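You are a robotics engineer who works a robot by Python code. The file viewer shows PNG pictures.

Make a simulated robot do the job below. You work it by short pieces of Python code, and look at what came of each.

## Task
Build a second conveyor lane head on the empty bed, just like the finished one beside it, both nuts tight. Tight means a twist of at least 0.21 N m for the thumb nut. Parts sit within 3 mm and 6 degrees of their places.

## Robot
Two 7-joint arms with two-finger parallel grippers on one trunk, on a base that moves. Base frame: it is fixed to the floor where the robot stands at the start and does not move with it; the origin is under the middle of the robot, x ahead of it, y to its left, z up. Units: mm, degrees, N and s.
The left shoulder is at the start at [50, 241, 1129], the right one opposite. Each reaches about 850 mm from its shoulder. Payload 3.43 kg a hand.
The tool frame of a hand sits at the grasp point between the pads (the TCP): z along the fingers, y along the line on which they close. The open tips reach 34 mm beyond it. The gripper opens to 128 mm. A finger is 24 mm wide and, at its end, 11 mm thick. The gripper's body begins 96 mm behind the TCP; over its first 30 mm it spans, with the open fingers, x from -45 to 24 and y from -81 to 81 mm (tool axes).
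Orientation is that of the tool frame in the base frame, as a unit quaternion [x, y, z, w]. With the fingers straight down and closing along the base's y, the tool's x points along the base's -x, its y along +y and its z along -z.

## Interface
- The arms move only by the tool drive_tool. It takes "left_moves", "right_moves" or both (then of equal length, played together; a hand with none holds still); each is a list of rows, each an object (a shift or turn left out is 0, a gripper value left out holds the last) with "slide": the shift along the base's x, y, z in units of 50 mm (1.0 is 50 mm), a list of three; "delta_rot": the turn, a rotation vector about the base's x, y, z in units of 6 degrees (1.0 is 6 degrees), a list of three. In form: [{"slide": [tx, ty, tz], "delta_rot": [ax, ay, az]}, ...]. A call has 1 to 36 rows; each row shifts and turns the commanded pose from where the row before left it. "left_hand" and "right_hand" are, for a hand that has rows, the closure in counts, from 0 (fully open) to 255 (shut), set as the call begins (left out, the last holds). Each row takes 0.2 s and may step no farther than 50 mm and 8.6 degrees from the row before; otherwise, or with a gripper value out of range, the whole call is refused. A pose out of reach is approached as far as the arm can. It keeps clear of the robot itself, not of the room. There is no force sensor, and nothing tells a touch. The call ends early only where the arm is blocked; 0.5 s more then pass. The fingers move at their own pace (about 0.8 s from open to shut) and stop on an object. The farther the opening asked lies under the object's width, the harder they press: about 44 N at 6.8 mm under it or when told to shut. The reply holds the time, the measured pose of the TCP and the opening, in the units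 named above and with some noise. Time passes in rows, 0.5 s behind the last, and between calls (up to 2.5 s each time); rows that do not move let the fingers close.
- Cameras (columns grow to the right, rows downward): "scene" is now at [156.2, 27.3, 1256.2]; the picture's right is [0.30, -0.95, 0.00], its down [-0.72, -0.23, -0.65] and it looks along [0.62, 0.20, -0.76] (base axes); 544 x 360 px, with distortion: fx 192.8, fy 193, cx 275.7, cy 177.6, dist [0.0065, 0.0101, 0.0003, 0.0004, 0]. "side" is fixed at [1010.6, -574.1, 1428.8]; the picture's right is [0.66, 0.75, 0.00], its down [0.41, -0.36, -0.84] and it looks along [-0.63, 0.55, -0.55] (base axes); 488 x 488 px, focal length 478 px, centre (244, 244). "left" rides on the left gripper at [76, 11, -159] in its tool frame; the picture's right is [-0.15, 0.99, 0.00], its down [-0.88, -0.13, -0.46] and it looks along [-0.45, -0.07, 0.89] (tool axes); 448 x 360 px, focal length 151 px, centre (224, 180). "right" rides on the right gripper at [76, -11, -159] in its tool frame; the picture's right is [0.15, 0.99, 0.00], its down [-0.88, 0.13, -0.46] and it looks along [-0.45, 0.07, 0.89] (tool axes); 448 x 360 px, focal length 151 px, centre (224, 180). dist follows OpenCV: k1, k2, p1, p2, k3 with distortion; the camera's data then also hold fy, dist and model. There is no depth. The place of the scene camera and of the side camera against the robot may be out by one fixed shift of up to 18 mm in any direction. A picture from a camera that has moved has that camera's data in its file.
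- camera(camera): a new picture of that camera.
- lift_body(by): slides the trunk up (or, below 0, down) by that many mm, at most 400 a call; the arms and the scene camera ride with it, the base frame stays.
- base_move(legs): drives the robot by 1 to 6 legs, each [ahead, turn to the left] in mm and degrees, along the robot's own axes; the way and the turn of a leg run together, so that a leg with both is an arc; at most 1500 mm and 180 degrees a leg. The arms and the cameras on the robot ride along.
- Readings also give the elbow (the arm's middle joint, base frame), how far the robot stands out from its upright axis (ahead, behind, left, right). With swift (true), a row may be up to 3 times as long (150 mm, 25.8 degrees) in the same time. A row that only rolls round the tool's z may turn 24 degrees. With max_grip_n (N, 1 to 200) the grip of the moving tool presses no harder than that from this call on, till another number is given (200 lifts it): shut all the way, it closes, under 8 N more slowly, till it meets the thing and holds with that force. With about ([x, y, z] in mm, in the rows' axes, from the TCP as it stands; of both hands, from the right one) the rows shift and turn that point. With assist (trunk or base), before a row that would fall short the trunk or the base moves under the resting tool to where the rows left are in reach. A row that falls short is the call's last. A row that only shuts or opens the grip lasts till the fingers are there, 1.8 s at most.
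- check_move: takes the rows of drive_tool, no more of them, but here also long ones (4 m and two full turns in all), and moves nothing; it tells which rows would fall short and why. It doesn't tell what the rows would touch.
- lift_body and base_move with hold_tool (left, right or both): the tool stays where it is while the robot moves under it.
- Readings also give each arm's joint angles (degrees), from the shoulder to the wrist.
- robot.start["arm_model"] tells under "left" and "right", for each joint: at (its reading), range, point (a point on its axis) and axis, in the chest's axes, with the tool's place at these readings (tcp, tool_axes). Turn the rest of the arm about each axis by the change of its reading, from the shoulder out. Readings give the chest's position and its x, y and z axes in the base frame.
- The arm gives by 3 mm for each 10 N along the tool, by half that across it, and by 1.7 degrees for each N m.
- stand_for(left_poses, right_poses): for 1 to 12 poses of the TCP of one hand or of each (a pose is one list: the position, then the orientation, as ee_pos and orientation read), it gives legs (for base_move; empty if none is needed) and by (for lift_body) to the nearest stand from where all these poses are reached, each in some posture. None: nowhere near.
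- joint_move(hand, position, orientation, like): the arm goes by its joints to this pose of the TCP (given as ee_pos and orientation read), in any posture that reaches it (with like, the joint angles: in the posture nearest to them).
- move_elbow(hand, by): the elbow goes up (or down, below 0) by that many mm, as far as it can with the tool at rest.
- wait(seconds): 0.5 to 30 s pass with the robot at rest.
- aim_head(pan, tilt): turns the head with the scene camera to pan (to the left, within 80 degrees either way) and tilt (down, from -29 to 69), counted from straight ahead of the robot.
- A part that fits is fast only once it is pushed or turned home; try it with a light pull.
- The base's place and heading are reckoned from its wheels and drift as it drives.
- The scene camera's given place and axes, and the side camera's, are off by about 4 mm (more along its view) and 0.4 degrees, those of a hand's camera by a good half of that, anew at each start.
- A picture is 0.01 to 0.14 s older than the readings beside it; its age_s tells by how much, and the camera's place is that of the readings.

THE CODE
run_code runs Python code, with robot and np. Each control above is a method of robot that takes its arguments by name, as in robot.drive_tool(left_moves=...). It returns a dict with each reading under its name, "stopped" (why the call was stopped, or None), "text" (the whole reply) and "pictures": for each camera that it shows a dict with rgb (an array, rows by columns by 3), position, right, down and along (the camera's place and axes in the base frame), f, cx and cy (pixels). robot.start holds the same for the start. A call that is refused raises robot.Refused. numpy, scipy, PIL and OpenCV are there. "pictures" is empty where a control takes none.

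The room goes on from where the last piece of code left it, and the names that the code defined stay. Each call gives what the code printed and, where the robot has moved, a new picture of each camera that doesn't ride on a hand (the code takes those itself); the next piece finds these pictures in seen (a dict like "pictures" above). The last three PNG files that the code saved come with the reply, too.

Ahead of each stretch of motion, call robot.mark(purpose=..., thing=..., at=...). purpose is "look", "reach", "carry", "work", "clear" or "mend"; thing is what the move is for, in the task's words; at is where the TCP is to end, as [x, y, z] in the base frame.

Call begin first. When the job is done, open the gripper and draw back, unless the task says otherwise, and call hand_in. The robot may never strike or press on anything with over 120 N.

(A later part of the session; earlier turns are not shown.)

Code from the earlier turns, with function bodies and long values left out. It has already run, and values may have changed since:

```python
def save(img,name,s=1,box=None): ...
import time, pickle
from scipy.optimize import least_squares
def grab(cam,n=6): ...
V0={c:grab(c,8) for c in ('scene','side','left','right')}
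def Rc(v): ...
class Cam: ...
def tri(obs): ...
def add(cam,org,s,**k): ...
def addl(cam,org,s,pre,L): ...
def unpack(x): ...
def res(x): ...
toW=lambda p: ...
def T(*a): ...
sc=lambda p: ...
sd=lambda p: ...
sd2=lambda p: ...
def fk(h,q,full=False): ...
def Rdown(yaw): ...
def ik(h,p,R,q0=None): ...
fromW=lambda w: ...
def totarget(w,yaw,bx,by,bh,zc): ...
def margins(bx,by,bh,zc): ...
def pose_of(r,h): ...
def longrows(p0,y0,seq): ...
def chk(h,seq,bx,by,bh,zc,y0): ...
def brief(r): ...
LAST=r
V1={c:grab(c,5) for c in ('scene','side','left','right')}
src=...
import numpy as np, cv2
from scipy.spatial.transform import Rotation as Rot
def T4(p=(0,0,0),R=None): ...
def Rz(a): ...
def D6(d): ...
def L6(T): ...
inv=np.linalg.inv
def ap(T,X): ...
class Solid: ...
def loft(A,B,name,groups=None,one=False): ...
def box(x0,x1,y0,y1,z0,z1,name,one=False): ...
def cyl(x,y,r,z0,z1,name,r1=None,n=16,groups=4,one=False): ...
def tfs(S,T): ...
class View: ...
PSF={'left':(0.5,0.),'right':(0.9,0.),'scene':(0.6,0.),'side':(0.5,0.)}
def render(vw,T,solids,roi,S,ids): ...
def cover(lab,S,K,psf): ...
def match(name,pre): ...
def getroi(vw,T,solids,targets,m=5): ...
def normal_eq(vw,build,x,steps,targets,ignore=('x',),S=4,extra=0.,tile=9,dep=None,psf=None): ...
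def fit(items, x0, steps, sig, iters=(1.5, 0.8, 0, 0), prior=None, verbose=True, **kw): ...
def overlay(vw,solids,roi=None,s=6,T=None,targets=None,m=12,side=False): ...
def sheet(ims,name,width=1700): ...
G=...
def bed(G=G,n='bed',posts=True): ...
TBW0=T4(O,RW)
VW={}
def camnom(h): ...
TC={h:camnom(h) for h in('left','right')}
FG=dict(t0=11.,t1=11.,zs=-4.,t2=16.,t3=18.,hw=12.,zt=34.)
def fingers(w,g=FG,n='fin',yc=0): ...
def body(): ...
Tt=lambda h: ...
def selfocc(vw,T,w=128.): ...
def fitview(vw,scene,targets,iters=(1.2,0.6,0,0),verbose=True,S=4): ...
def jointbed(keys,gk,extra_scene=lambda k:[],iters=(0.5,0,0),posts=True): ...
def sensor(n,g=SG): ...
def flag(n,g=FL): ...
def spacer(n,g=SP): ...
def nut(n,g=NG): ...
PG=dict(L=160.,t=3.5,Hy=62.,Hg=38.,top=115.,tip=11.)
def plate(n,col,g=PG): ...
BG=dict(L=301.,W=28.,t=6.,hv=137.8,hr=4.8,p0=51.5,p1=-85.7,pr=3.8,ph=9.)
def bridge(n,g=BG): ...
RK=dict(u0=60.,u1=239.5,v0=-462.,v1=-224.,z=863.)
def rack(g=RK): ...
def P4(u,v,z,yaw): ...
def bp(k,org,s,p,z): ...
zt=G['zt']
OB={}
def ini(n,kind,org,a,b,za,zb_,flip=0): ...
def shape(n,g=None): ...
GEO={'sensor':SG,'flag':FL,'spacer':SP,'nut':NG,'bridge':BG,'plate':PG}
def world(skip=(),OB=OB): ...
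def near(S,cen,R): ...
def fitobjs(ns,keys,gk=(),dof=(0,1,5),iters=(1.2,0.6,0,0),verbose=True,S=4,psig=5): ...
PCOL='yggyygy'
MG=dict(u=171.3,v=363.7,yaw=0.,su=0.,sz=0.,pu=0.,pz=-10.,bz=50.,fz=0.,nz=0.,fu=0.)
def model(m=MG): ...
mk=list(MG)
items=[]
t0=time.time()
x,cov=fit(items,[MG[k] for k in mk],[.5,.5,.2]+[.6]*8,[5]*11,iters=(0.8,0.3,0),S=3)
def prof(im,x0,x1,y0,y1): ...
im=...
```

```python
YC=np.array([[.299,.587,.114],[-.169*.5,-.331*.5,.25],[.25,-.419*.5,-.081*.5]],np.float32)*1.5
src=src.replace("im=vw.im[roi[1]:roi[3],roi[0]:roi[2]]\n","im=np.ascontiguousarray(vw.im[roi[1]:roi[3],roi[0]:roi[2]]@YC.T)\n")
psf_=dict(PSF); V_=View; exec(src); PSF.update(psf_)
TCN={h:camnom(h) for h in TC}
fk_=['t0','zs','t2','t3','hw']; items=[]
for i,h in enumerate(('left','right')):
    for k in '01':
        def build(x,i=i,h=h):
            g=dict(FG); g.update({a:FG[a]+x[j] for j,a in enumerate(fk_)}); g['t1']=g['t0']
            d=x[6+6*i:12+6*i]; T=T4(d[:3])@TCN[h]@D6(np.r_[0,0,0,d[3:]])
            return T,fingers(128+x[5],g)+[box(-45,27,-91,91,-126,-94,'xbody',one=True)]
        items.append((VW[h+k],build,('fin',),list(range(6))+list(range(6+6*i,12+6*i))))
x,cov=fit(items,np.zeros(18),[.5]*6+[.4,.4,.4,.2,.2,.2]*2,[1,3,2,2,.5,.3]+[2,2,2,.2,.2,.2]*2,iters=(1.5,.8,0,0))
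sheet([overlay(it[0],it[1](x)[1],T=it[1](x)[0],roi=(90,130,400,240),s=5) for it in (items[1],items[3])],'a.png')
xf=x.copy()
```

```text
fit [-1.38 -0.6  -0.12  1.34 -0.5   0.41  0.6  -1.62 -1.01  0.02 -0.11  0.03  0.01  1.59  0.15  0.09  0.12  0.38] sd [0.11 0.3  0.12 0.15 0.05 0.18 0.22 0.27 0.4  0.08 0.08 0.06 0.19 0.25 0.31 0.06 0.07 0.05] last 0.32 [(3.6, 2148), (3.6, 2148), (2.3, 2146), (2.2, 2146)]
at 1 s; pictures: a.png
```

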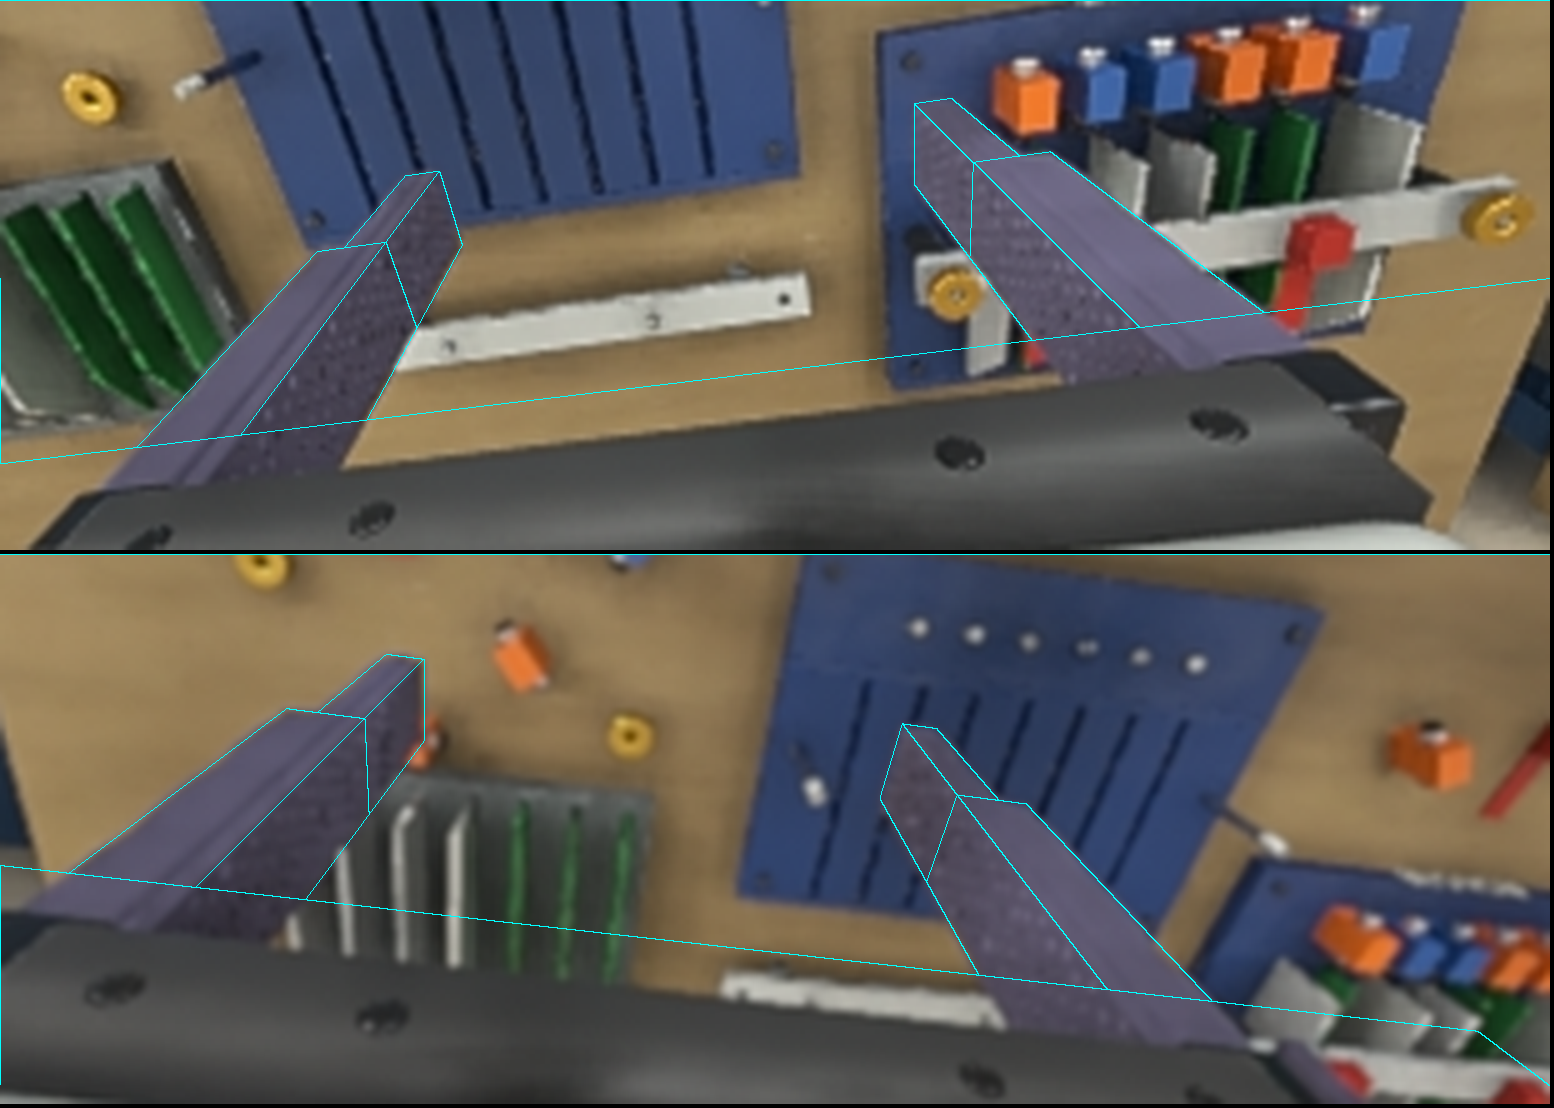

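```python
for j,a in enumerate(fk_): FG[a]=float(FG[a]+xf[j])
FG['t1']=FG['t0']
mount=lambda h,d: T4(d[:3])@TCN[h]@D6(np.r_[0,0,0,d[3:]])
MD0={'left':xf[6:12].copy(),'right':xf[12:18].copy()}; MD={h:MD0[h].copy() for h in MD0}
for h in TC: TC[h]=mount(h,MD[h])
def body(): return [box(-45,26,-91,91,-126,-96,'xbody',one=True)]
def selfocc(vw,T,w=128.):
    if vw.name in('left','right'): 
        g=dict(FG); g.update(t0=10.3,t1=10.3,t2=16.5,t3=16.5,hw=11.7,zt=34)
        return tfs(fingers(getattr(vw,'w',w),g,n='xfin')+body(),T@inv(TC[vw.name]))
    return []
toolB=lambda vw: vw.Tb@inv(TCN[vw.name])
TBW=TBW0.copy(); HE=['left1','right1']
def handeye(keys=None,verbose=True):
    global TBW
    keys=keys or HE; A=T4([0,0,G['zb']])
    def un(x): return TBW0@A@D6(x[:6])@inv(A),{'left':x[6:12],'right':x[12:18]},1+x[18]/1000
    def errs(x):
        Tbw,md,sc=un(x); out=[]
        for k in keys:
            vw=VW[k]; Tp=inv(Tbw)@toolB(vw)@mount(vw.name,md[vw.name]); Tm=vw.T.copy(); Tm[:3,3]=A[:3,3]+(Tm[:3,3]-A[:3,3])*sc
            Av=vw.A; out.append(L6(inv(Av)@Tp@inv(Tm)@Av))
        return out
    Ls=[np.linalg.inv(np.linalg.cholesky(4*VW[k].cov+np.diag([.3,.3,.3,.08,.08,.08])**2)) for k in keys]
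    def f(x):
        r=[L@e for L,e in zip(Ls,errs(x))]
        return np.concatenate(r+[x[:6]/[10,10,10,.05,.05,2]]+[(x[6+6*i:12+6*i]-MD0[h])/[.7,.5,.7,.2,.2,.2] for i,h in enumerate(('left','right'))]+[[x[18]/4]])
    s=least_squares(f,np.r_[np.zeros(6),MD['left'],MD['right'],0],loss='soft_l1',f_scale=2)
    TBW,md,sc=un(s.x)
    for h in md: MD[h]=md[h].copy(); TC[h]=mount(h,md[h])
    if verbose:
        print('TBW',L6(TBW@A),'mounts',md,'scale',round(sc,4))
        for k,e in list(zip(keys,errs(s.x)))[-(8 if verbose is True else verbose):]: print('  ',k,e)
for k in ('scene0','side0','left0','scene1','left1','right1'):
    print(k,end=''); fitview(VW[k],world()+(model() if k!='right1' else []),('bed','O','B','F','N','S','P'),iters=(0,0),S=3)
handeye()
RD=np.diag([1.,-1,-1])
def vec2T(q): return T4(q[:3],Rot.from_rotvec(np.radians([q[4],q[5],0])).as_matrix()@Rz(q[3])@RD)
def T2vec(T,yref=0):
    z=-T[:3,2]; ax=np.cross([0,0,1],z); s=np.linalg.norm(ax); rv=ax*(np.arcsin(s)/s if s>1e-12 else 1)
    R=Rot.from_rotvec(-rv).as_matrix()@T[:3,:3]; y=np.degrees(np.arctan2(R[1,0],R[0,0]))
    return np.r_[T[:3,3],yref+(y-yref+180)%360-180,np.degrees(rv[:2])]
CMD={h:toolB(VW[h+'1']) for h in TC}; YAW={'left':-180.,'right':180.}
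cur=lambda h: T2vec(inv(TBW)@CMD[h],YAW[h])
def path(q0,wps,acc=16.,wmax=8.3):
    # wps: (q, speed mm/row, corner radius)
    Q=[np.array(q0,float)]+[np.r_[w[0],0,0][:6].astype(float) if len(w[0])==4 else np.array(w[0],float) for w in wps]; sp=[w[1] for w in wps]; rad=[w[2] if len(w)>2 else 0 for w in wps]
    M=np.array([1,1,1,3.,3,3]); ln=lambda a,b:np.linalg.norm((b-a)*M)
    pts=[Q[0]];vm=[sp[0]]
    def line(b,s):
        a=pts[-1]; n=max(int(ln(a,b)/.25),1)
        for i in range(1,n+1): pts.append(a+(b-a)*i/n); vm.append(s)
    for i in range(1,len(Q)):
        if i<len(Q)-1 and rad[i-1]>0:
            a,b,c=Q[i-1],Q[i],Q[i+1]; r0=min(rad[i-1],ln(pts[-1],b)*.999); r1=min(rad[i-1],ln(b,c)*(.5 if i<len(Q)-2 and rad[i]>0 else .999))
            p0=b+(a-b)*r0/ln(a,b); p1=b+(c-b)*r1/ln(b,c); line(p0,sp[i-1]); n=int((r0+r1)/.25)+2
            for k in range(1,n+1): t=k/n; pts.append((1-t)**2*p0+2*t*(1-t)*b+t*t*p1); vm.append(sp[i-1]*(1-t)+sp[i]*t)
        else: line(Q[i],sp[i-1])
    pts=np.array(pts); d=np.diff(pts,axis=0); ds=np.linalg.norm(d*M,axis=1)+1e-9
    v=np.minimum(np.minimum(np.array(vm[1:]),48)*ds/(np.linalg.norm(d[:,:3],axis=1)+1e-9),wmax*ds/(np.linalg.norm(d[:,3:],axis=1)+1e-9))
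    v=np.r_[0,v]; v[-1]=0
    for i in range(1,len(v)): v[i]=min(v[i],np.sqrt(v[i-1]**2+2*acc*ds[i-1]))
    for i in range(len(v)-2,-1,-1): v[i]=min(v[i],np.sqrt(v[i+1]**2+2*acc*ds[i]))
    tt=np.r_[0,np.cumsum(ds/np.maximum((v[1:]+v[:-1])/2,.3))]; n=max(int(np.ceil(tt[-1])),1)
    return [np.array([np.interp(tt[-1]*k/n,tt,pts[:,j]) for j in range(6)]) for k in range(1,n+1)]
def mkrows(h,qs):
    T=CMD[h]; rows=[]
    for q in qs:
        N=TBW@vec2T(q); rows.append({'slide':[float(a) for a in (N[:3,3]-T[:3,3])/50],'delta_rot':[float(a) for a in np.degrees(Rot.from_matrix(N[:3,:3]@T[:3,:3].T).as_rotvec())/6]}); T=N
    return rows,T
cnt=lambda w:int(np.clip(round(255*(1-w/128.)),0,255))
OPEN={'left':128.,'right':128.}; LOG=[]
def plan(h,wps,hold=0,tail=0,**kw):
    q0=cur(h); qs=[q0]*hold+(path(q0,wps,**kw) if wps else []); return qs+[qs[-1]]*tail
def run(plans,grip={},check=True,dry=False,**kw):
    global LAST
    n=max(len(q) for q in plans.values()); args={}; ends={}
    for h,qs in plans.items():
        qs=qs+[qs[-1]]*(n-len(qs)); args[h+'_moves'],ends[h]=mkrows(h,qs)
    assert n<=36,n
    if check or dry:
        c=robot.check_move(**args)['text']
        if dry or 'every row is in reach' not in c: print(n,'rows:',c); return None
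    for h,w in grip.items(): args[h+'_hand']=cnt(w)
    r=robot.drive_tool(**args,**kw); LAST=r
    for h,qs in plans.items():
        CMD[h]=ends[h]; YAW[h]=qs[-1][3]; OPEN[h]=r[h+'_opening']
        m=T2vec(inv(TBW)@T4(*pose_of(r,h)),YAW[h]); c=meas(h)
        print(h,n,'rows t',r['time_s'],'stopped',r['stopped'],'cmd',qs[-1],'\n   read-cmd',m-qs[-1],'cam-cmd',c-qs[-1],'open',r[h+'_opening'],'j',r[h+'_joint angles'],'chest',r['chest position'])
        LOG.append((h,qs[-1],m,c,r[h+'_opening']))
    return r
def meas(h):
    p=dict(robot.camera(camera=h)['pictures'][h]); p['name']=h
    return T2vec(inv(TBW)@toolB(View(p)),YAW[h])
def mark(purpose,thing,q): robot.mark(purpose=purpose,thing=thing,at=[float(a) for a in ap(TBW,np.array(q[:3],float))])
def snap(c,key,n=3):
    vw=View(grab(c,n)); VW[key]=vw
    if c in TC: vw.w=OPEN[c]; vw.T=inv(TBW)@toolB(vw)@TC[c]
    elif c=='side': vw.T=VW['side0'].T.copy()
    else: vw.T=inv(TBW)@vw.Tb@inv(VW['scene1'].Tb)@TBW@VW['scene1'].T
    vw.T0=vw.T.copy(); return vw
print(cur('left'),cur('right'))
p=OB['SL']['T'][:3,3]; q=[p[0],p[1],zt+50+20+34,-90]
qs=plan('left',[([p[0],p[1],1020,-90],45,60),(q,25)]); print(np.array(qs)[:,:4]); run({'left':qs},dry=True)
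```

```text
scene0 fit [ 0.02 -0.01  0.19 -0.03 -0.07 -0.03] sd [0.04 0.04 0.04 0.01 0.02 0.01] last 0.06 [(3.9, 13432)]
side0 fit [-0.06 -0.01  0.08  0.01 -0.   -0.01] sd [0.02 0.03 0.03 0.   0.01 0.  ] last 0.02 [(4.0, 21048)]
left0 fit [-0.03 -0.07 -0.53  0.14 -0.14  0.02] sd [0.04 0.03 0.06 0.01 0.04 0.01] last 0.25 [(3.3, 8571)]
scene1 fit [ 0.07  0.1   0.28 -0.18 -0.16 -0.04] sd [0.03 0.03 0.04 0.01 0.02 0.01] last 0.13 [(3.9, 17369)]
left1 fit [ 0.05  0.04  0.4   0.1  -0.07  0.06] sd [0.03 0.03 0.05 0.01 0.02 0.01] last 0.16 [(3.8, 13900)]
right1 fit [ 0.26  0.32 -0.43 -0.03  0.04  0.07] sd [0.04 0.04 0.06 0.01 0.04 0.01] last 0.09 [(2.4, 7072)]
TBW [484.96 124.31 867.77   0.     0.01  12.68] mounts {'left': array([ 0.4 , -1.34, -0.82, -0.12, -0.09,  0.06]), 'right': array([ 0.2 ,  1.32, -0.01,  0.1 ,  0.14,  0.36])} scale 0.9896
   left1 [-0.04 -0.1   0.04  0.06  0.    0.01]
   right1 [ 0.04  0.11 -0.02 -0.05  0.03 -0.02]
[  22.31   93.63 1121.75 -180.59    0.02    0.05] [ -92.22 -234.35 1146.65  179.48    0.02    0.06]
[[  20.07   99.15 1120.32 -179.32]
 [  13.36  115.72 1116.04 -175.5 ]
 [   2.17  143.32 1108.9  -169.15]
 [ -11.69  177.51 1100.06 -161.28]
 [ -25.57  211.75 1091.2  -153.39]
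 [ -39.45  245.99 1082.35 -145.51]
 [ -53.33  280.23 1073.5  -137.63]
 [ -67.21  314.47 1064.64 -129.75]
 [ -81.09  348.71 1055.79 -121.86]
 [ -94.97  382.95 1046.93 -113.98]
 [-108.85  417.19 1038.08 -106.1 ]
 [-122.73  451.42 1028.38  -98.21]
 [-133.12  477.05 1005.61  -92.31]
 [-136.72  485.93  977.9   -90.27]
 [-137.19  487.1   956.55  -90.  ]
 [-137.19  487.1   949.33  -90.  ]]
16 rows: left hand would fall short: row 11, 12, 13, 14 (row 11: joint 1, 6 at its end (1 is at the shoulder); short by 36.0 mm and 7.0 degrees; another posture of the arm reaches the last pose; with assist the robot looks for a place from which the rows are in reach)
at 1 s; pictures: scene, side
```

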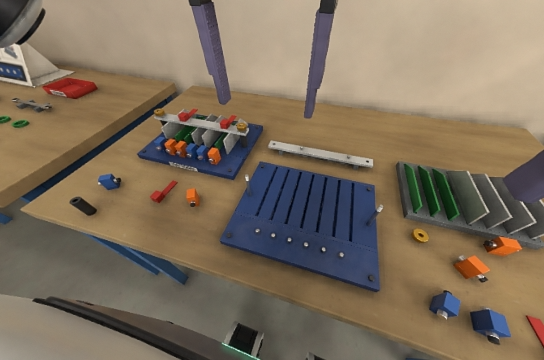

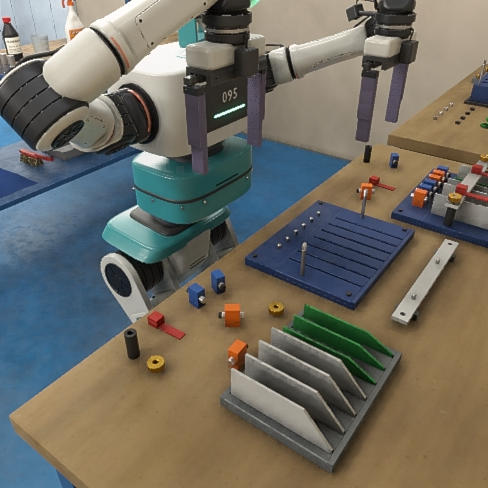

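```python
def rescale(sc):
    zb=G['zb']; c=np.array([0,0,zb])
    for k in G:
        if k=='zt': G[k]=zb+(G[k]-zb)*sc
        elif k!='zb': G[k]*=sc
    for g in GEO.values():
        for k in g: g[k]*=sc
    for k in RK: RK[k]=RK[k]*sc if k!='z' else zb+(RK[k]-zb)*sc
    for k in MG:
        if k!='yaw': MG[k]*=sc
    for o in OB.values(): o['T'][:3,3]=c+(o['T'][:3,3]-c)*sc
    for v in VW.values():
        v.T[:3,3]=c+(v.T[:3,3]-c)*sc
        if hasattr(v,'A'): v.A=v.A.copy(); v.A[:3,3]=c+(v.A[:3,3]-c)*sc
rescale(34.0/G['pitch']); zt=G['zt']; zb=G['zb']; handeye()
print({k:round(float(v),2) for k,v in G.items()})
p=OB['SL']['T'][:3,3]; q=[p[0],p[1],zt+50+20+34,-90]
for zz,mid in [(985,(-40,300,1010,-140)),(975,(-20,330,1000,-135))]:
    qs=plan('left',[(mid,45,120),([p[0],p[1],zz,-90],45,40),(q,25)]); run({'left':qs},dry=True)
    post=np.array([G['qu'],G['qv']])
    qs2=qs+path(qs[-1],[([p[0],p[1],905,-90],30)])+path([p[0],p[1],905,-90,0,0],[([p[0],p[1],985,-90],40,50),([*post,1020,-90],45)])
    print(len(qs2)); run({'left':qs2},dry=True) if len(qs2)<=36 else None
```

```text
TBW [484.76 124.14 868.73   0.     0.01  12.68] mounts {'left': array([ 0.45, -1.47, -0.85, -0.12, -0.11,  0.05]), 'right': array([0.14, 1.45, 0.02, 0.09, 0.16, 0.36])} scale 0.9963
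   left1 [-0.03 -0.05  0.04  0.04  0.01  0.01]
   right1 [ 0.03  0.06 -0.02 -0.03  0.02 -0.01]
{'zb': 861.5, 'zt': 845.47, 'u0': -120.07, 'u1': 123.9, 'hw': 154.78, 'su': 104.66, 'sv': 139.79, 'sr': 5.89, 'sh': 2.13, 'pu': -81.41, 'pitch': 34.0, 'pr': 3.77, 'ph': 11.25, 's0': -44.78, 's1': 115.93, 'sw': 4.56, 'qu': 4.67, 'qv': 136.61, 'qr': 3.49, 'qh': 74.43, 'qt': 58.49}
15 rows: every row is in reach
32
32 rows: every row is in reach
15 rows: every row is in reach
32
32 rows: every row is in reach
at 1 s; pictures: scene, side
```

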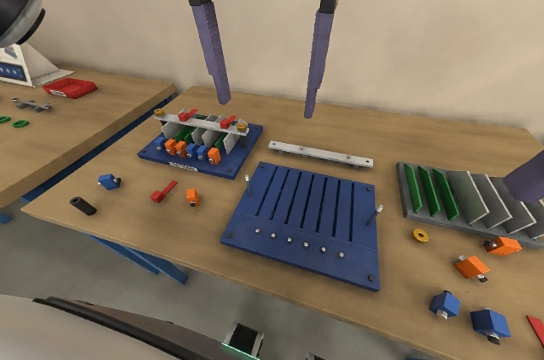

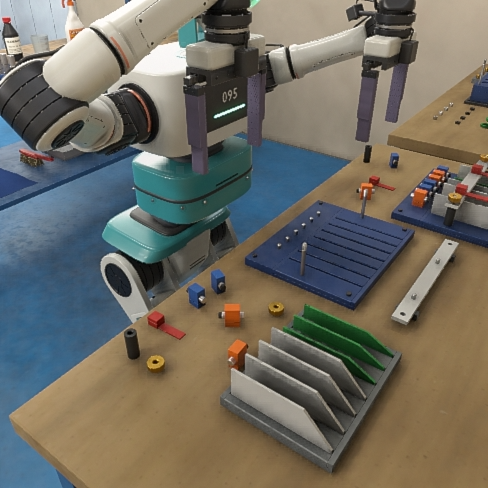

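```python
p=OB['SL']['T'][:3,3]; q=[p[0],p[1],zt+50+15+34,-90]
mark('reach','left spacer',[p[0],p[1],zt+25+34])
qs=plan('left',[((-40,300,1010,-140),45,120),([p[0],p[1],985,-90],45,40),(q,25)])
r=run({'left':qs},grip={'left':40})
v=snap('left','l2')
sheet([overlay(v,world()+model()+tfs(fingers(OPEN['left']),v.T@inv(TC['left'])),roi=(0,0,448,250),s=4)],'a.png',1800)
```

```text
left 15 rows t 4.7 stopped None cmd [-135.99  482.84  944.47  -90.      0.      0.  ] 
   read-cmd [2.1  0.71 0.45 0.39 0.26 0.21] cam-cmd [ 1.71 -0.68  0.65  0.29  0.24  0.11] open 40.2 j [102.0, 108.3, -86.2, 118.2, -86.2, 105.3, -78.8] chest [100.9, 11.3, 1122.9]
at 5 s; pictures: scene, side, a.png
```

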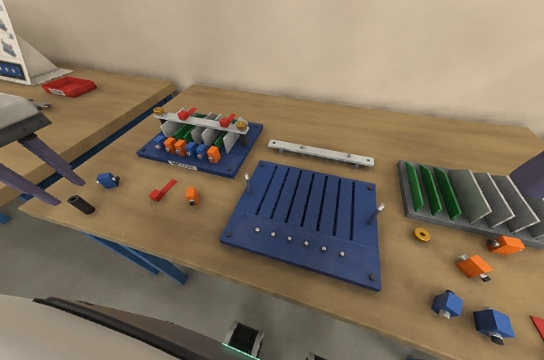

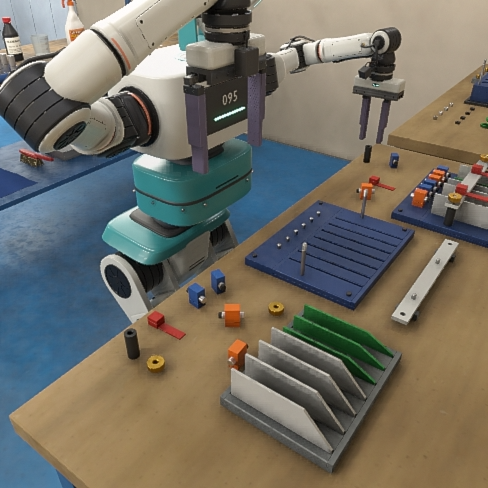

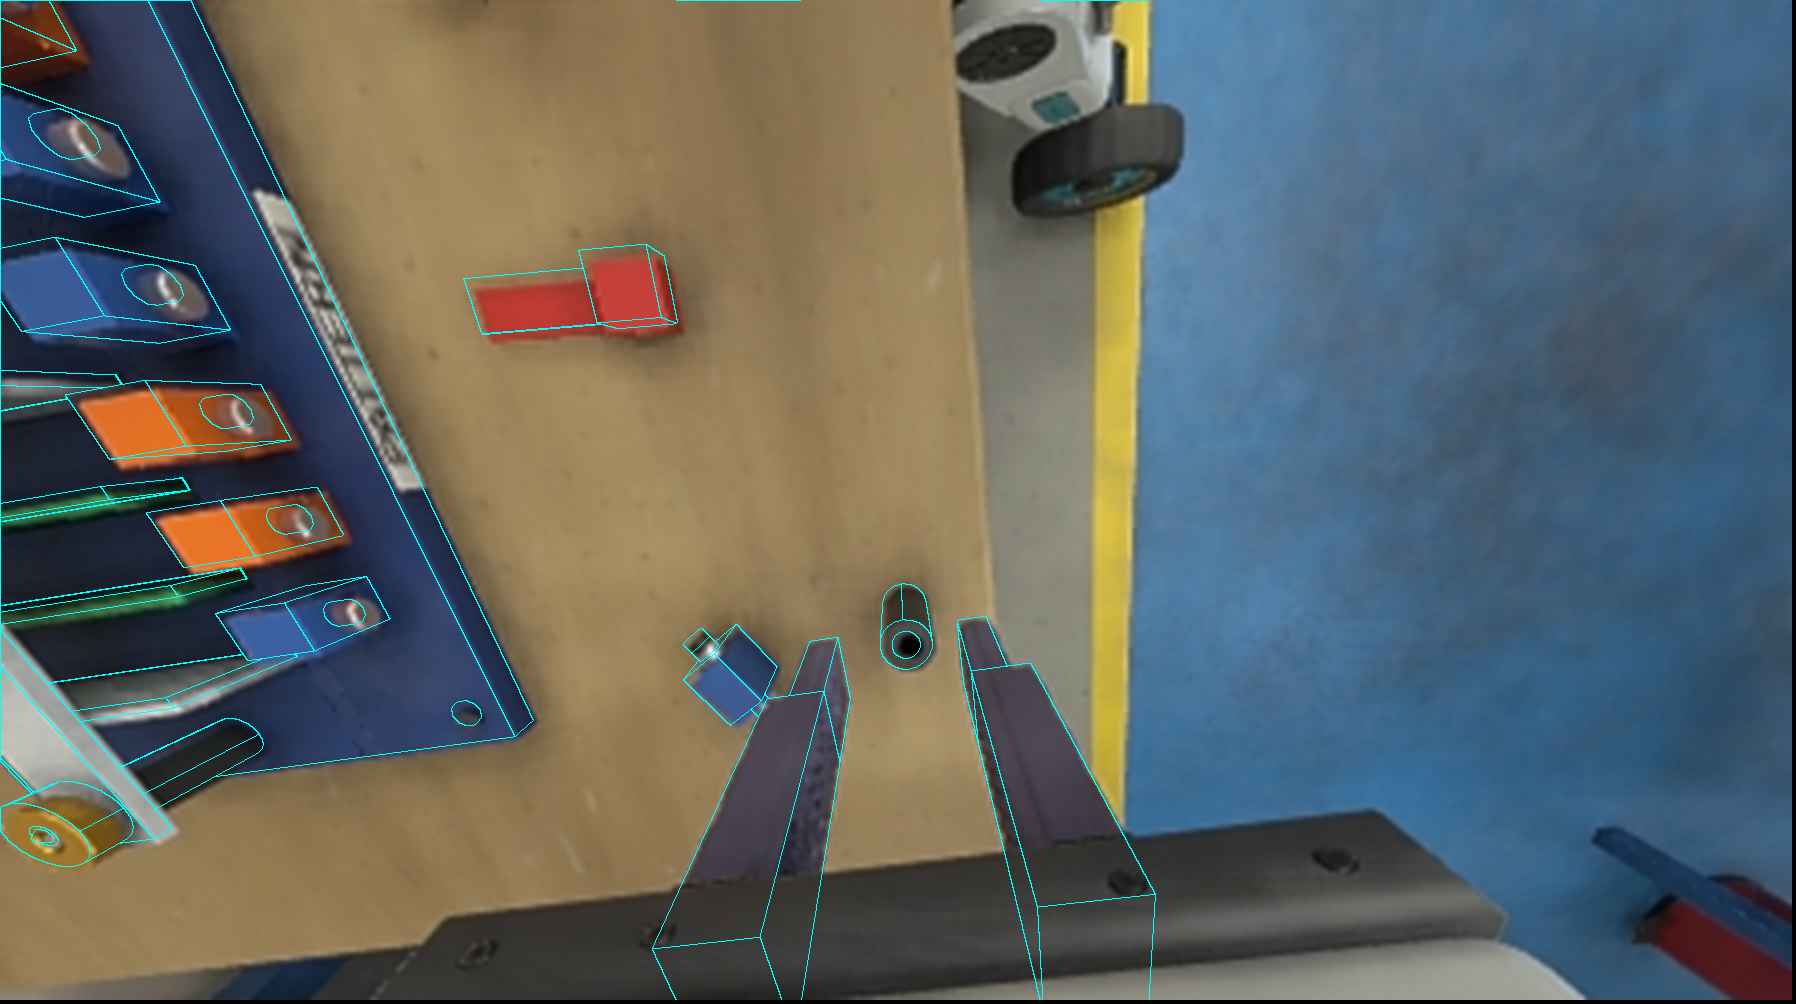

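```python
OB['bed']=dict(kind='bed',T=np.eye(4)); OB['mod']=dict(kind='mod',T=P4(MG['u'],MG['v'],0,MG['yaw'])); OB['rack']=dict(kind='rack',T=np.eye(4))
def shape(n,g=None):
    o=OB[n]; k=o['kind']; nm=n+'_'
    if k=='bed': return bed(g or G,nm)
    if k=='rack': return [box(RK['u0'],RK['u1'],RK['v0'],RK['v1'],G['zt'],RK['z'],nm)]
    if k=='mod':
        m=dict(MG); m.update(u=0,v=0,yaw=0); S=model(m)
        return [Solid(s.V,s.F,[nm+l for l in s.L],nm+s.name) for s in S]
    if k=='plate': return plate(nm,o['col'],g or PG)
    return {'sensor':sensor,'flag':flag,'spacer':spacer,'nut':nut,'bridge':bridge}[k](nm,g or GEO[k])
def world(skip=()):
    S=[]
    for n,o in OB.items():
        if n not in skip and not o.get('held'): S+=tfs(shape(n),o['T'])
    return S
def inroi(vw,S,roi):
    out=[]; Ti=inv(vw.T)
    for s in S:
        c=ap(Ti,s.V)
        if c[:,2].min()<5: continue
        p=np.c_[vw.f*c[:,0]/c[:,2]+vw.cx,vw.fy*c[:,1]/c[:,2]+vw.cy]
        if p[:,0].max()>roi[0] and p[:,0].min()<roi[2] and p[:,1].max()>roi[1] and p[:,1].min()<roi[3]: out.append(s)
    return out
MEAS={}
def measure(k,n,iters=(1.2,0.5,0),extra=[],sp=4.,sr=2.,T0=None,store=True):
    vw=VW[k]; loc=shape(n); T0=OB[n]['T'] if T0 is None else T0
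    X=np.concatenate([s.V for s in loc]); cen=(X.min(0)+X.max(0))/2; size=np.linalg.norm(X.max(0)-X.min(0)); A=T4(cen)
    roi=getroi(vw,vw.T,tfs(loc,T0),(n+'_',),10)
    if roi is None: return None
    rest=inroi(vw,world(skip=(n,))+selfocc(vw,vw.T)+extra,roi); big=(roi[2]-roi[0])*(roi[3]-roi[1])>9000
    dist=np.linalg.norm(ap(T0,cen)-vw.p); px=dist/vw.f; st=np.array([.3*px]*3+[min(np.degrees(.6*px/size),3)]*3)
    build=lambda x,Tl:(vw.T,tfs(loc,Tl@A@D6(x)@inv(A))+rest)
    x=np.zeros(6); sr=np.array([sr,sr,sr if size>100 else 3*sr])
    if len(iters): x,_=fit([(vw,lambda x:build(x,T0),(n+'_',))],x,st,np.r_[[sp]*3,sr],iters=iters,verbose=False,S=3 if big else 5)
    Tl=T0@A@D6(x)@inv(A)
    H,g,e,m=normal_eq(vw,lambda x:build(x,Tl),np.zeros(6),st,(n+'_',),S=3 if big else 5)
    if m<40: return None
    ray=inv(Tl@A)[:3,:3]@vw.p+inv(Tl@A)[:3,3]; ray/=np.linalg.norm(ray)
    F=np.zeros((6,6)); F[:3,:3]=np.eye(3)*(0.08*px)**2+np.outer(ray,ray)*(dist*0.25*px/size)**2; F[3:,3:]=np.diag(np.degrees(np.array([.5,.5,.2])*px/size)**2)
    K=inv(2*np.eye(6)+H@F); Hp=K@H; gp=K@g; w,U=np.linalg.eigh((Hp+Hp.T)/2); w=np.maximum(w,1e-9)
    M=dict(Z=inv(vw.T)@Tl@A,A=A,L=(U*np.sqrt(w)).T,b=(U.T@gp)/np.sqrt(w)*(w>1e-6),e=e,m=m,x=x)
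    if store: MEAS[(k,n,OB[n].get('st',0))]=M
    return M
def sc4(T,s): T=T.copy(); T[:3,3]*=s; return T
REST={}
def graph(verbose=True,freeze=()):
    global TBW
    ms=list(MEAS); vs=sorted({m[0] for m in ms}); os_=sorted({(m[1],m[2]) for m in ms}-{('bed',0)})
    A=T4([0,0,G['zb']]); getT=lambda o: OB[o[0]]['T'] if OB[o[0]].get('st',0)==o[1] else REST[o]
    TO={o:getT(o).copy() for o in os_}; TV={k:VW[k].T.copy() for k in vs}; Tb0=TBW.copy()
    iv={k:19+6*i for i,k in enumerate(vs)}; io={o:19+6*len(vs)+6*i for i,o in enumerate(os_)}; N=19+6*(len(vs)+len(os_))
    oA={o:[M['A'] for m,M in MEAS.items() if m[1:]==o][0] for o in os_}
    Tv=lambda x,k:TV[k]@D6(x[iv[k]:iv[k]+6])
    To=lambda x,o:np.eye(4) if o==('bed',0) else TO[o]@oA[o]@D6(x[io[o]:io[o]+6])@inv(oA[o])
    Tbw=lambda x:Tb0@A@D6(x[:6])@inv(A)
    fac=[]
    for m in ms:
        M=MEAS[m]; o=m[1:]; Zi=inv(M['Z'])
        fac.append((m,lambda x,m=m,M=M,o=o,Zi=Zi:M['L']@L6(Zi@inv(Tv(x,m[0]))@To(x,o)@M['A'])-M['b'],list(range(iv[m[0]],iv[m[0]]+6))+(list(range(io[o],io[o]+6)) if o in io else [])))
    hs=np.array([.3,.3,.3,.08,.08,.08])
    for k in vs:
        h=VW[k].name
        if h in TC and not k.endswith('t0'):
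            j=6 if h=='left' else 12
            def f(x,k=k,h=h,j=j):
                Tm=inv(A)@Tv(x,k); Tm=A@sc4(Tm,1+x[18]/1000)
                return L6(inv(Tbw(x)@Tm@inv(mount(h,x[j:j+6])))@toolB(VW[k]))/hs
            fac.append(((k,'arm'),f,list(range(6))+list(range(j,j+6))+[18]+list(range(iv[k],iv[k]+6))))
    for o in os_:
        kind=OB[o[0]]['kind']
        def f(x,o=o,kind=kind):
            T=To(x,o); z0={'mod':0,'rack':0,'plate':None,'bridge':None}.get(kind,G['zt']) if o[1]==0 else None
            zz=(ap(T,oA[o][:3,3])[2]-oA[o][2,3]-z0)/.15 if z0 is not None else x[io[o]+2]/3
            return np.r_[T[:2,2]*57.3/(1. if kind=='plate' else .05),zz,x[io[o]:io[o]+2]/20,x[io[o]+5]/(.1 if kind in('nut','spacer') else 20)]
        fac.append(((o,'flat'),f,list(range(io[o],io[o]+6))))
    fac.append((('pri',),lambda x:np.r_[Tbw(x)[:2,2]*57.3/.1,(x[6:12]-MD0['left'])/[.7,.4,.7,.2,.2,.2],(x[12:18]-MD0['right'])/[.7,.4,.7,.2,.2,.2],x[18]/8,x[:6]/30],list(range(19))))
    x=np.zeros(N); x[6:12]=MD['left']; x[12:18]=MD['right']
    for it in range(5):
        H=np.eye(N)*1e-6; g=np.zeros(N)
        for nm,f,ix in fac:
            r=f(x); J=np.zeros((len(r),len(ix)))
            for a,j in enumerate(ix): x[j]+=1e-3; J[:,a]=(f(x)-r)/1e-3; x[j]-=1e-3
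            w=1/(1+r@r/30) if (it>0 and len(nm)==3) else 1
            H[np.ix_(ix,ix)]+=w*J.T@J; g[ix]-=w*J.T@r
        x=x+np.linalg.solve(H,g)
    sd=np.sqrt(np.diag(inv(H)))
    if verbose:
        print('outliers',[(nm,round(float(np.linalg.norm(f(x))),1)) for nm,f,ix in fac if np.linalg.norm(f(x))>5])
        print('arm res',{nm[0]:(f(x)*hs).round(2).tolist() for nm,f,ix in [q for q in fac if q[0][-1]=='arm'][-12:]})
    for k in vs: VW[k].T=Tv(x,k)
    for o in os_:
        if OB[o[0]].get('st',0)==o[1]: OB[o[0]]['T']=To(x,o)
        else: REST[o]=To(x,o)
    TBW=Tbw(x)
    for j,h in((6,'left'),(12,'right')): MD[h]=x[j:j+6].copy(); TC[h]=mount(h,MD[h])
    print('TBW',L6(TBW@A),sd[:6],'\nmounts',MD,sd[6:18],'scale ppt',x[18].round(1),sd[18].round(1))
    return 1+x[18]/1000
_rescale=rescale
def rescale(sc):
    global zt
    keep={n:OB[n]['T'].copy() for n in('bed','mod','rack')}; _rescale(sc); c=np.array([0,0,G['zb']])
    for n,T in keep.items(): T[:2,3]*=sc; OB[n]['T']=T
    for o,T in REST.items(): T[:3,3]=c+(T[:3,3]-c)*sc
    for m,M in MEAS.items():
        M['Z']=sc4(M['Z'],sc); M['A']=M['A'].copy()
        if m[1] in keep: M['A'][:3,3]=c+(M['A'][:3,3]-c)*sc
        else: M['A'][:3,3]*=sc
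    zt=G['zt']
t0=time.time()
for k in ('side0','scene0','scene1','left0','left1','right1'):
    for n in OB:
        if n=='rack' or (n=='mod' and k=='right1') or (n.startswith('P') and k in('left0','scene1')): continue
        measure(k,n,iters=(0,) if n not in('bed','mod') else ())
    print(k,round(time.time()-t0))
for n in ('SL','B3','FL','mod'): M=measure('l2',n,iters=(2,1.2,.5,0)); print(n,M['x'],M['e'],M['m'])
sc=graph()
for n,o in OB.items(): print(n,L6(o['T']))
```

```text
side0 11
scene0 19
scene1 24
left0 30
left1 38
right1 42
SL [-1.23  1.47 -1.14 -0.02 -0.21 -1.56] 3.28006117296735 381
B3 [-2.42 -1.7   1.84  0.33  0.53  3.23] 3.628398915977234 396
FL [-0.77  2.89 -3.45 -1.81 -1.49  0.15] 2.768745847366528 773
mod [-1.74  2.35 -0.27 -0.2   0.04 -0.22] 4.293288269666471 10680
outliers []
arm res {'l2': [-0.11, 0.07, 0.05, 0.03, 0.02, 0.02], 'left1': [0.01, -0.2, -0.08, -0.04, 0.01, -0.01], 'right1': [-0.07, 0.09, 0.04, 0.01, -0.01, 0.02]}
TBW [483.87 124.6  865.99   0.03  -0.03  12.77] [0.64 0.49 0.87 0.05 0.07 0.1 ] 
mounts {'left': array([ 1.17, -1.37, -0.8 , -0.02,  0.04, -0.  ]), 'right': array([ 0.41,  1.43, -0.06,  0.21,  0.16,  0.29])} [0.5  0.34 0.58 0.08 0.08 0.09 0.63 0.39 0.58 0.11 0.09 0.11] scale ppt 3.3 1.6
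O1 [ -31.81 -310.13  845.37    0.      0.   -144.27]
O2 [  30.69 -378.58  845.47   -0.     -0.     94.01]
B1 [-111.06 -250.51  845.44    0.      0.    -24.16]
B2 [-116.04 -305.83  845.39   -0.     -0.01  170.63]
B3 [-59.66 496.11 845.48   0.    -0.   -57.99]
O3 [ -42.88  263.93  845.48    0.01   -0.   -149.82]
FR [-138.16 -387.97  845.56   -0.     -0.      1.61]
FL [-59.14 357.85 845.26   0.    -0.01  -4.06]
SL [-135.87  481.94  845.52    0.     -0.     -0.  ]
SR [-114.39 -463.02  845.5    -0.     -0.     -0.01]
NA [  13.25 -241.64  845.46    0.     -0.     -0.  ]
NB [ -66.32 -461.59  845.51   -0.      0.     -0.  ]
P0 [ 147.6  -237.26  851.51    0.04   -0.25   -0.23]
P1 [ 147.54 -271.11  851.48   -0.07   -0.2    -0.31]
P2 [ 147.66 -305.05  851.61   -0.02   -0.36   -0.34]
P3 [ 146.93 -338.43  851.18    0.17   -0.09   -0.02]
P4 [ 147.01 -372.29  851.16    0.23   -0.02    0.02]
P5 [ 146.88 -406.16  851.22    0.15    0.01    0.05]
P6 [ 147.25 -440.24  851.27   -0.08   -0.02   -0.01]
BR [203.88   0.19 859.26   0.    -0.     0.05]
bed [0. 0. 0. 0. 0. 0.]
mod [168.88 358.7    0.08  -0.01   0.02  -0.01]
rack [0. 0. 0. 0. 0. 0.]
at 5 s; pictures: none, as the robot has not moved
```

```python
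rescale(sc); sc=graph(False)
def toolW(vw): return vw.T@inv(TC[vw.name])
def err(vw): h=vw.name; return T2vec(toolW(vw),YAW[h])-cur(h)
E=err(VW['l2']); print('err',E)
p=OB['SL']['T'][:3,3]; tgt=np.array([p[0],p[1],zt+24+34,-90,0,0])
r=run({'left':plan('left',[(tgt-E,14)])})
r=run({'left':plan('left',[],hold=1)},grip={'left':0},max_grip_n=30)
v=snap('left','l3'); s=snap('side','s3')
sheet([overlay(v,world()+tfs(fingers(OPEN['left']),toolW(v)),roi=(160,120,290,220),s=7,side=True)],'a.png',1900)
```

```text
TBW [483.9  124.59 865.94   0.03  -0.03  12.77] [0.64 0.49 0.87 0.05 0.07 0.1 ] 
mounts {'left': array([ 1.14, -1.38, -0.79, -0.02,  0.04, -0.  ]), 'right': array([ 0.4 ,  1.41, -0.07,  0.21,  0.16,  0.29])} [0.5  0.34 0.58 0.08 0.08 0.09 0.63 0.39 0.58 0.11 0.09 0.11] scale ppt 0.1 1.6
err [ 1.8  -0.83  0.66  0.31  0.26  0.14]
left 5 rows t 6.1 stopped None cmd [-138.11  484.35  902.75  -90.31   -0.26   -0.14] 
   read-cmd [ 1.33  0.93 -0.1   0.36 -0.01  0.12] cam-cmd [ 2.03 -0.6   0.65  0.45 -0.17  0.22] open 40.2 j [98.2, 110.9, -92.0, 119.2, -89.5, 96.4, -80.9] chest [100.9, 11.3, 1123.0]
left 1 rows t 7.9 stopped None cmd [-138.11  484.35  902.75  -90.31   -0.26   -0.14] 
   read-cmd [ 0.82  0.94 -0.1  -0.04  0.11 -0.22] cam-cmd [ 1.88  0.41  0.8  -0.11  0.11 -0.21] open 18.5 j [98.2, 111.3, -91.9, 119.6, -89.7, 96.1, -81.4] chest [100.9, 11.2, 1123.0]
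at 8 s; pictures: scene, side, a.png
```

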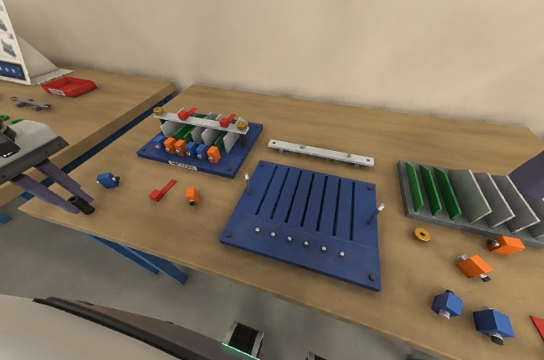

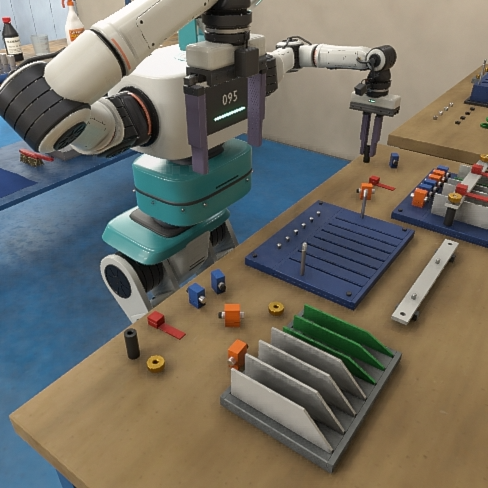

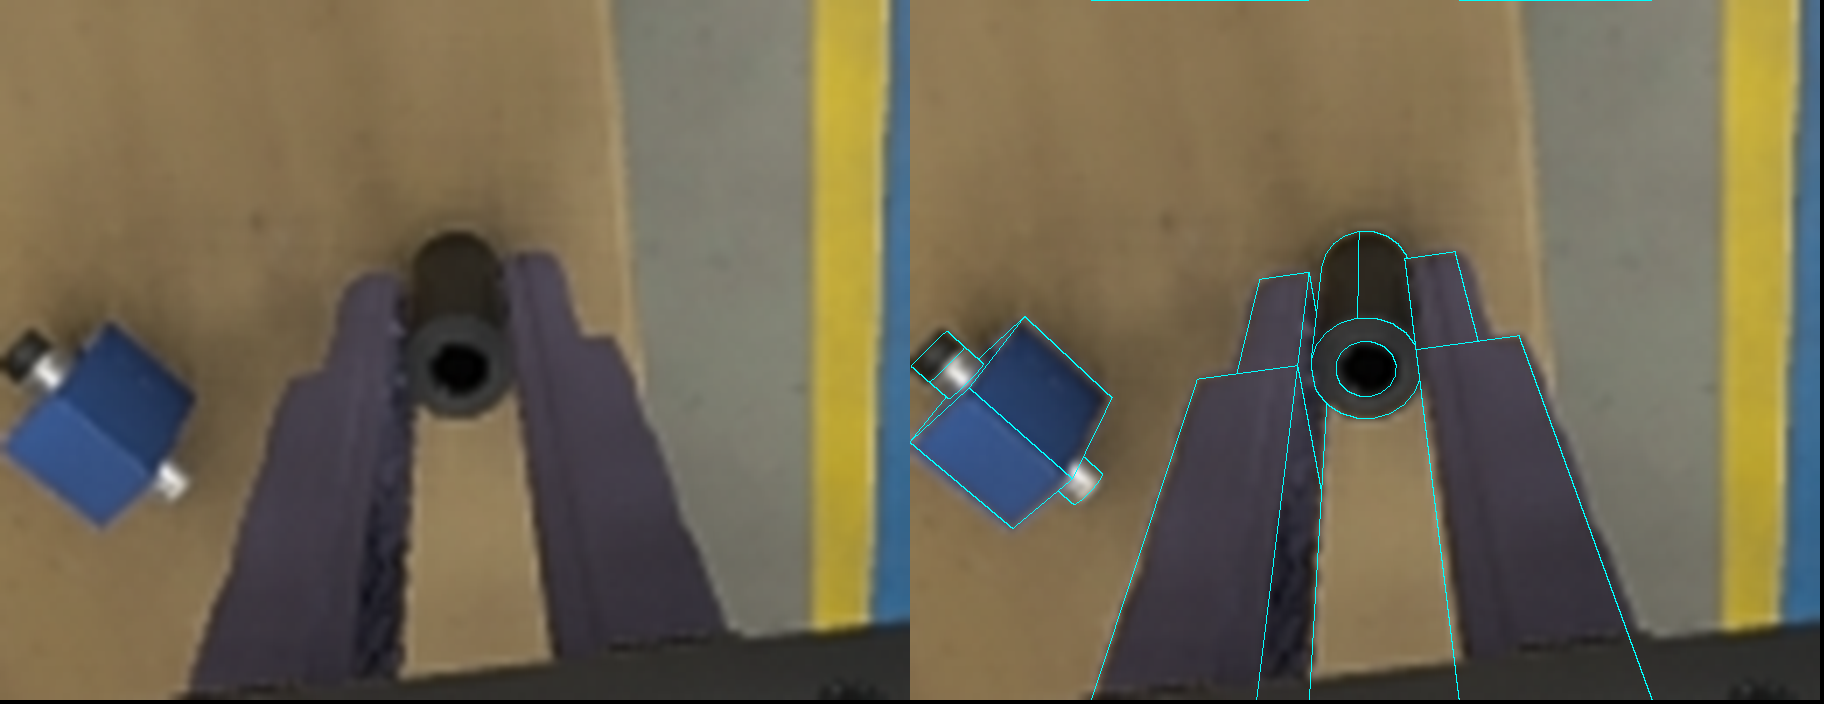

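```python
for n in ('B3','FL','mod'): M=measure('l3',n); print(n,M['x'],M['e'],M['m'])
sc=graph()
def inhand(k,n,Tin0,sig=(1.,.3,.5,.3,.7,.5),iters=(.8,0,0),verbose=True):
    # pose of the held part in the tool frame; x is in the part's own axes about its middle
    vw=VW[k]; Tt=toolW(vw); loc=shape(n); X=np.concatenate([s.V for s in loc]); A=T4((X.min(0)+X.max(0))/2); size=np.linalg.norm(X.max(0)-X.min(0))
    roi=getroi(vw,vw.T,tfs(loc,Tt@Tin0),(n+'_',),10)
    rest=inroi(vw,world(skip=(n,))+tfs(fingers(OPEN[vw.name]+.3)+body(),Tt),roi)
    a=min(np.degrees(.8/size),2)
    x,cov=fit([(vw,lambda x:(vw.T,tfs(loc,Tt@Tin0@A@D6(x)@inv(A))+rest),(n+'_',))],np.zeros(6),[.35]*3+[a]*3,sig,iters=iters,verbose=verbose,S=5 if size<100 else 4)
    Tin=Tin0@A@D6(x)@inv(A)
    if verbose: print(' in hand',n,Tin[:3,3],'rot',L6(T4(R=RD)@Tin)[3:])
    return Tin
def lift_off(n,h,Tin):
    o=OB[n]; REST[(n,o.get('st',0))]=o['T'].copy(); o['st']=o.get('st',0)+1; o['held']=h; o['Tin']=Tin
Tin=inv(toolW(VW['l3']))@OB['SL']['T']; print(Tin[:3,3])
Tin=inhand('l3','SL',Tin,sig=(1,1,.3,.7,.7,.01))
print(toolW(VW['l3'])@Tin)
```

```text
B3 [ 0.18  1.13 -0.68 -0.59 -2.04 -0.8 ] 3.7414275477939993 650
FL [-0.21  0.54  2.18  0.9   0.08 -0.13] 2.6130163718100246 1055
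mod [ 0.91  0.11  0.68  0.06 -0.28  0.09] 4.1146603451811705 7204
outliers []
arm res {'l2': [-0.1, 0.28, 0.16, -0.02, 0.02, 0.02], 'l3': [-0.01, -0.23, -0.13, 0.06, 0.01, -0.02], 'left1': [0.01, -0.19, -0.06, -0.04, 0.01, -0.0], 'right1': [-0.07, 0.08, 0.03, 0.01, -0.01, 0.02]}
TBW [483.97 124.76 866.17   0.05  -0.06  12.76] [0.61 0.46 0.81 0.05 0.07 0.09] 
mounts {'left': array([ 1.14, -1.38, -0.86, -0.03,  0.06,  0.03]), 'right': array([ 0.39,  1.45, -0.  ,  0.19,  0.18,  0.3 ])} [0.48 0.33 0.58 0.08 0.08 0.09 0.63 0.38 0.58 0.11 0.09 0.1 ] scale ppt -0.3 1.4
[ 0.98 -0.07 57.68]
 fit [-0.87  0.07  0.03 -0.45 -0.27  0.  ] sd [0.12 0.16 0.27 0.25 0.28 0.01] last 0.14 [(3.0, 506)]
 in hand SL [ 1.12  0.68 57.65] rot [-0.21 -0.23 90.42]
[[   1.      0.     -0.   -137.08]
 [  -0.      1.      0.01  483.42]
 [   0.     -0.01    1.    845.5 ]
 [   0.      0.      0.      1.  ]]
at 8 s; pictures: none, as the robot has not moved
```

```python
lift_off('SL','left',Tin)
def tool_for(n,Tobj,yaw): 
    return T2vec(Tobj@inv(OB[n]['Tin']),yaw)
def round_target(n,p,yaw):
    # upright round part at p, tool yaw free
    Tin=OB[n]['Tin']; T=vec2T(np.r_[0,0,0,yaw,0,0])@Tin; a=np.degrees(np.arctan2(T[1,0],T[0,0]))
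    return tool_for(n,P4(p[0],p[1],p[2],a),yaw)
E=np.array([1.8,0,.7,.1,.1,0])
q=round_target('SL',[G['qu'],G['qv'],zb+G['qh']+6],-90); q[4:]=0; print(q)
mark('carry','left spacer',q-[0,0,G['qh']+6,0,0,0])
c=cur('left')
r=run({'left':plan('left',[(np.r_[c[:2],975,c[3:]],30,50),(q-E+[0,0,12,0,0,0],45,25),(q-E,10)])})
v=snap('left','l4'); s=snap('side','s4'); sc_=snap('scene','c4')
def held(vw,h=None):
    S=[]
    for n,o in OB.items():
        if o.get('held') and (h is None or o['held']==h): S+=tfs(shape(n),TOOL[o['held']]@o['Tin'])
    return S
TOOL={'left':toolW(v)}
sheet([overlay(v,world()+held(v)+tfs(fingers(OPEN['left']),toolW(v)),roi=(60,0,400,230),s=5)],'a.png',1900)
sheet([overlay(s,world()+held(v)+tfs(fingers(OPEN['left']),toolW(v)),roi=(335,130,400,225),s=9,side=True)],'b.png',1900)
```

```text
[  5.38 137.89 999.82 -90.     0.     0.  ]
left 13 rows t 10.9 stopped None cmd [  3.58 137.89 999.12 -90.1   -0.1    0.  ] 
   read-cmd [ 0.9   1.12  0.1   0.25 -0.05 -0.17] cam-cmd [ 0.4   0.38  0.71  0.22 -0.05 -0.23] open 18.5 j [101.9, 43.1, -82.0, 111.3, -76.0, 101.5, -18.9] chest [99.5, 11.2, 1121.6]
at 11 s; pictures: scene, side, a.png, b.png
```

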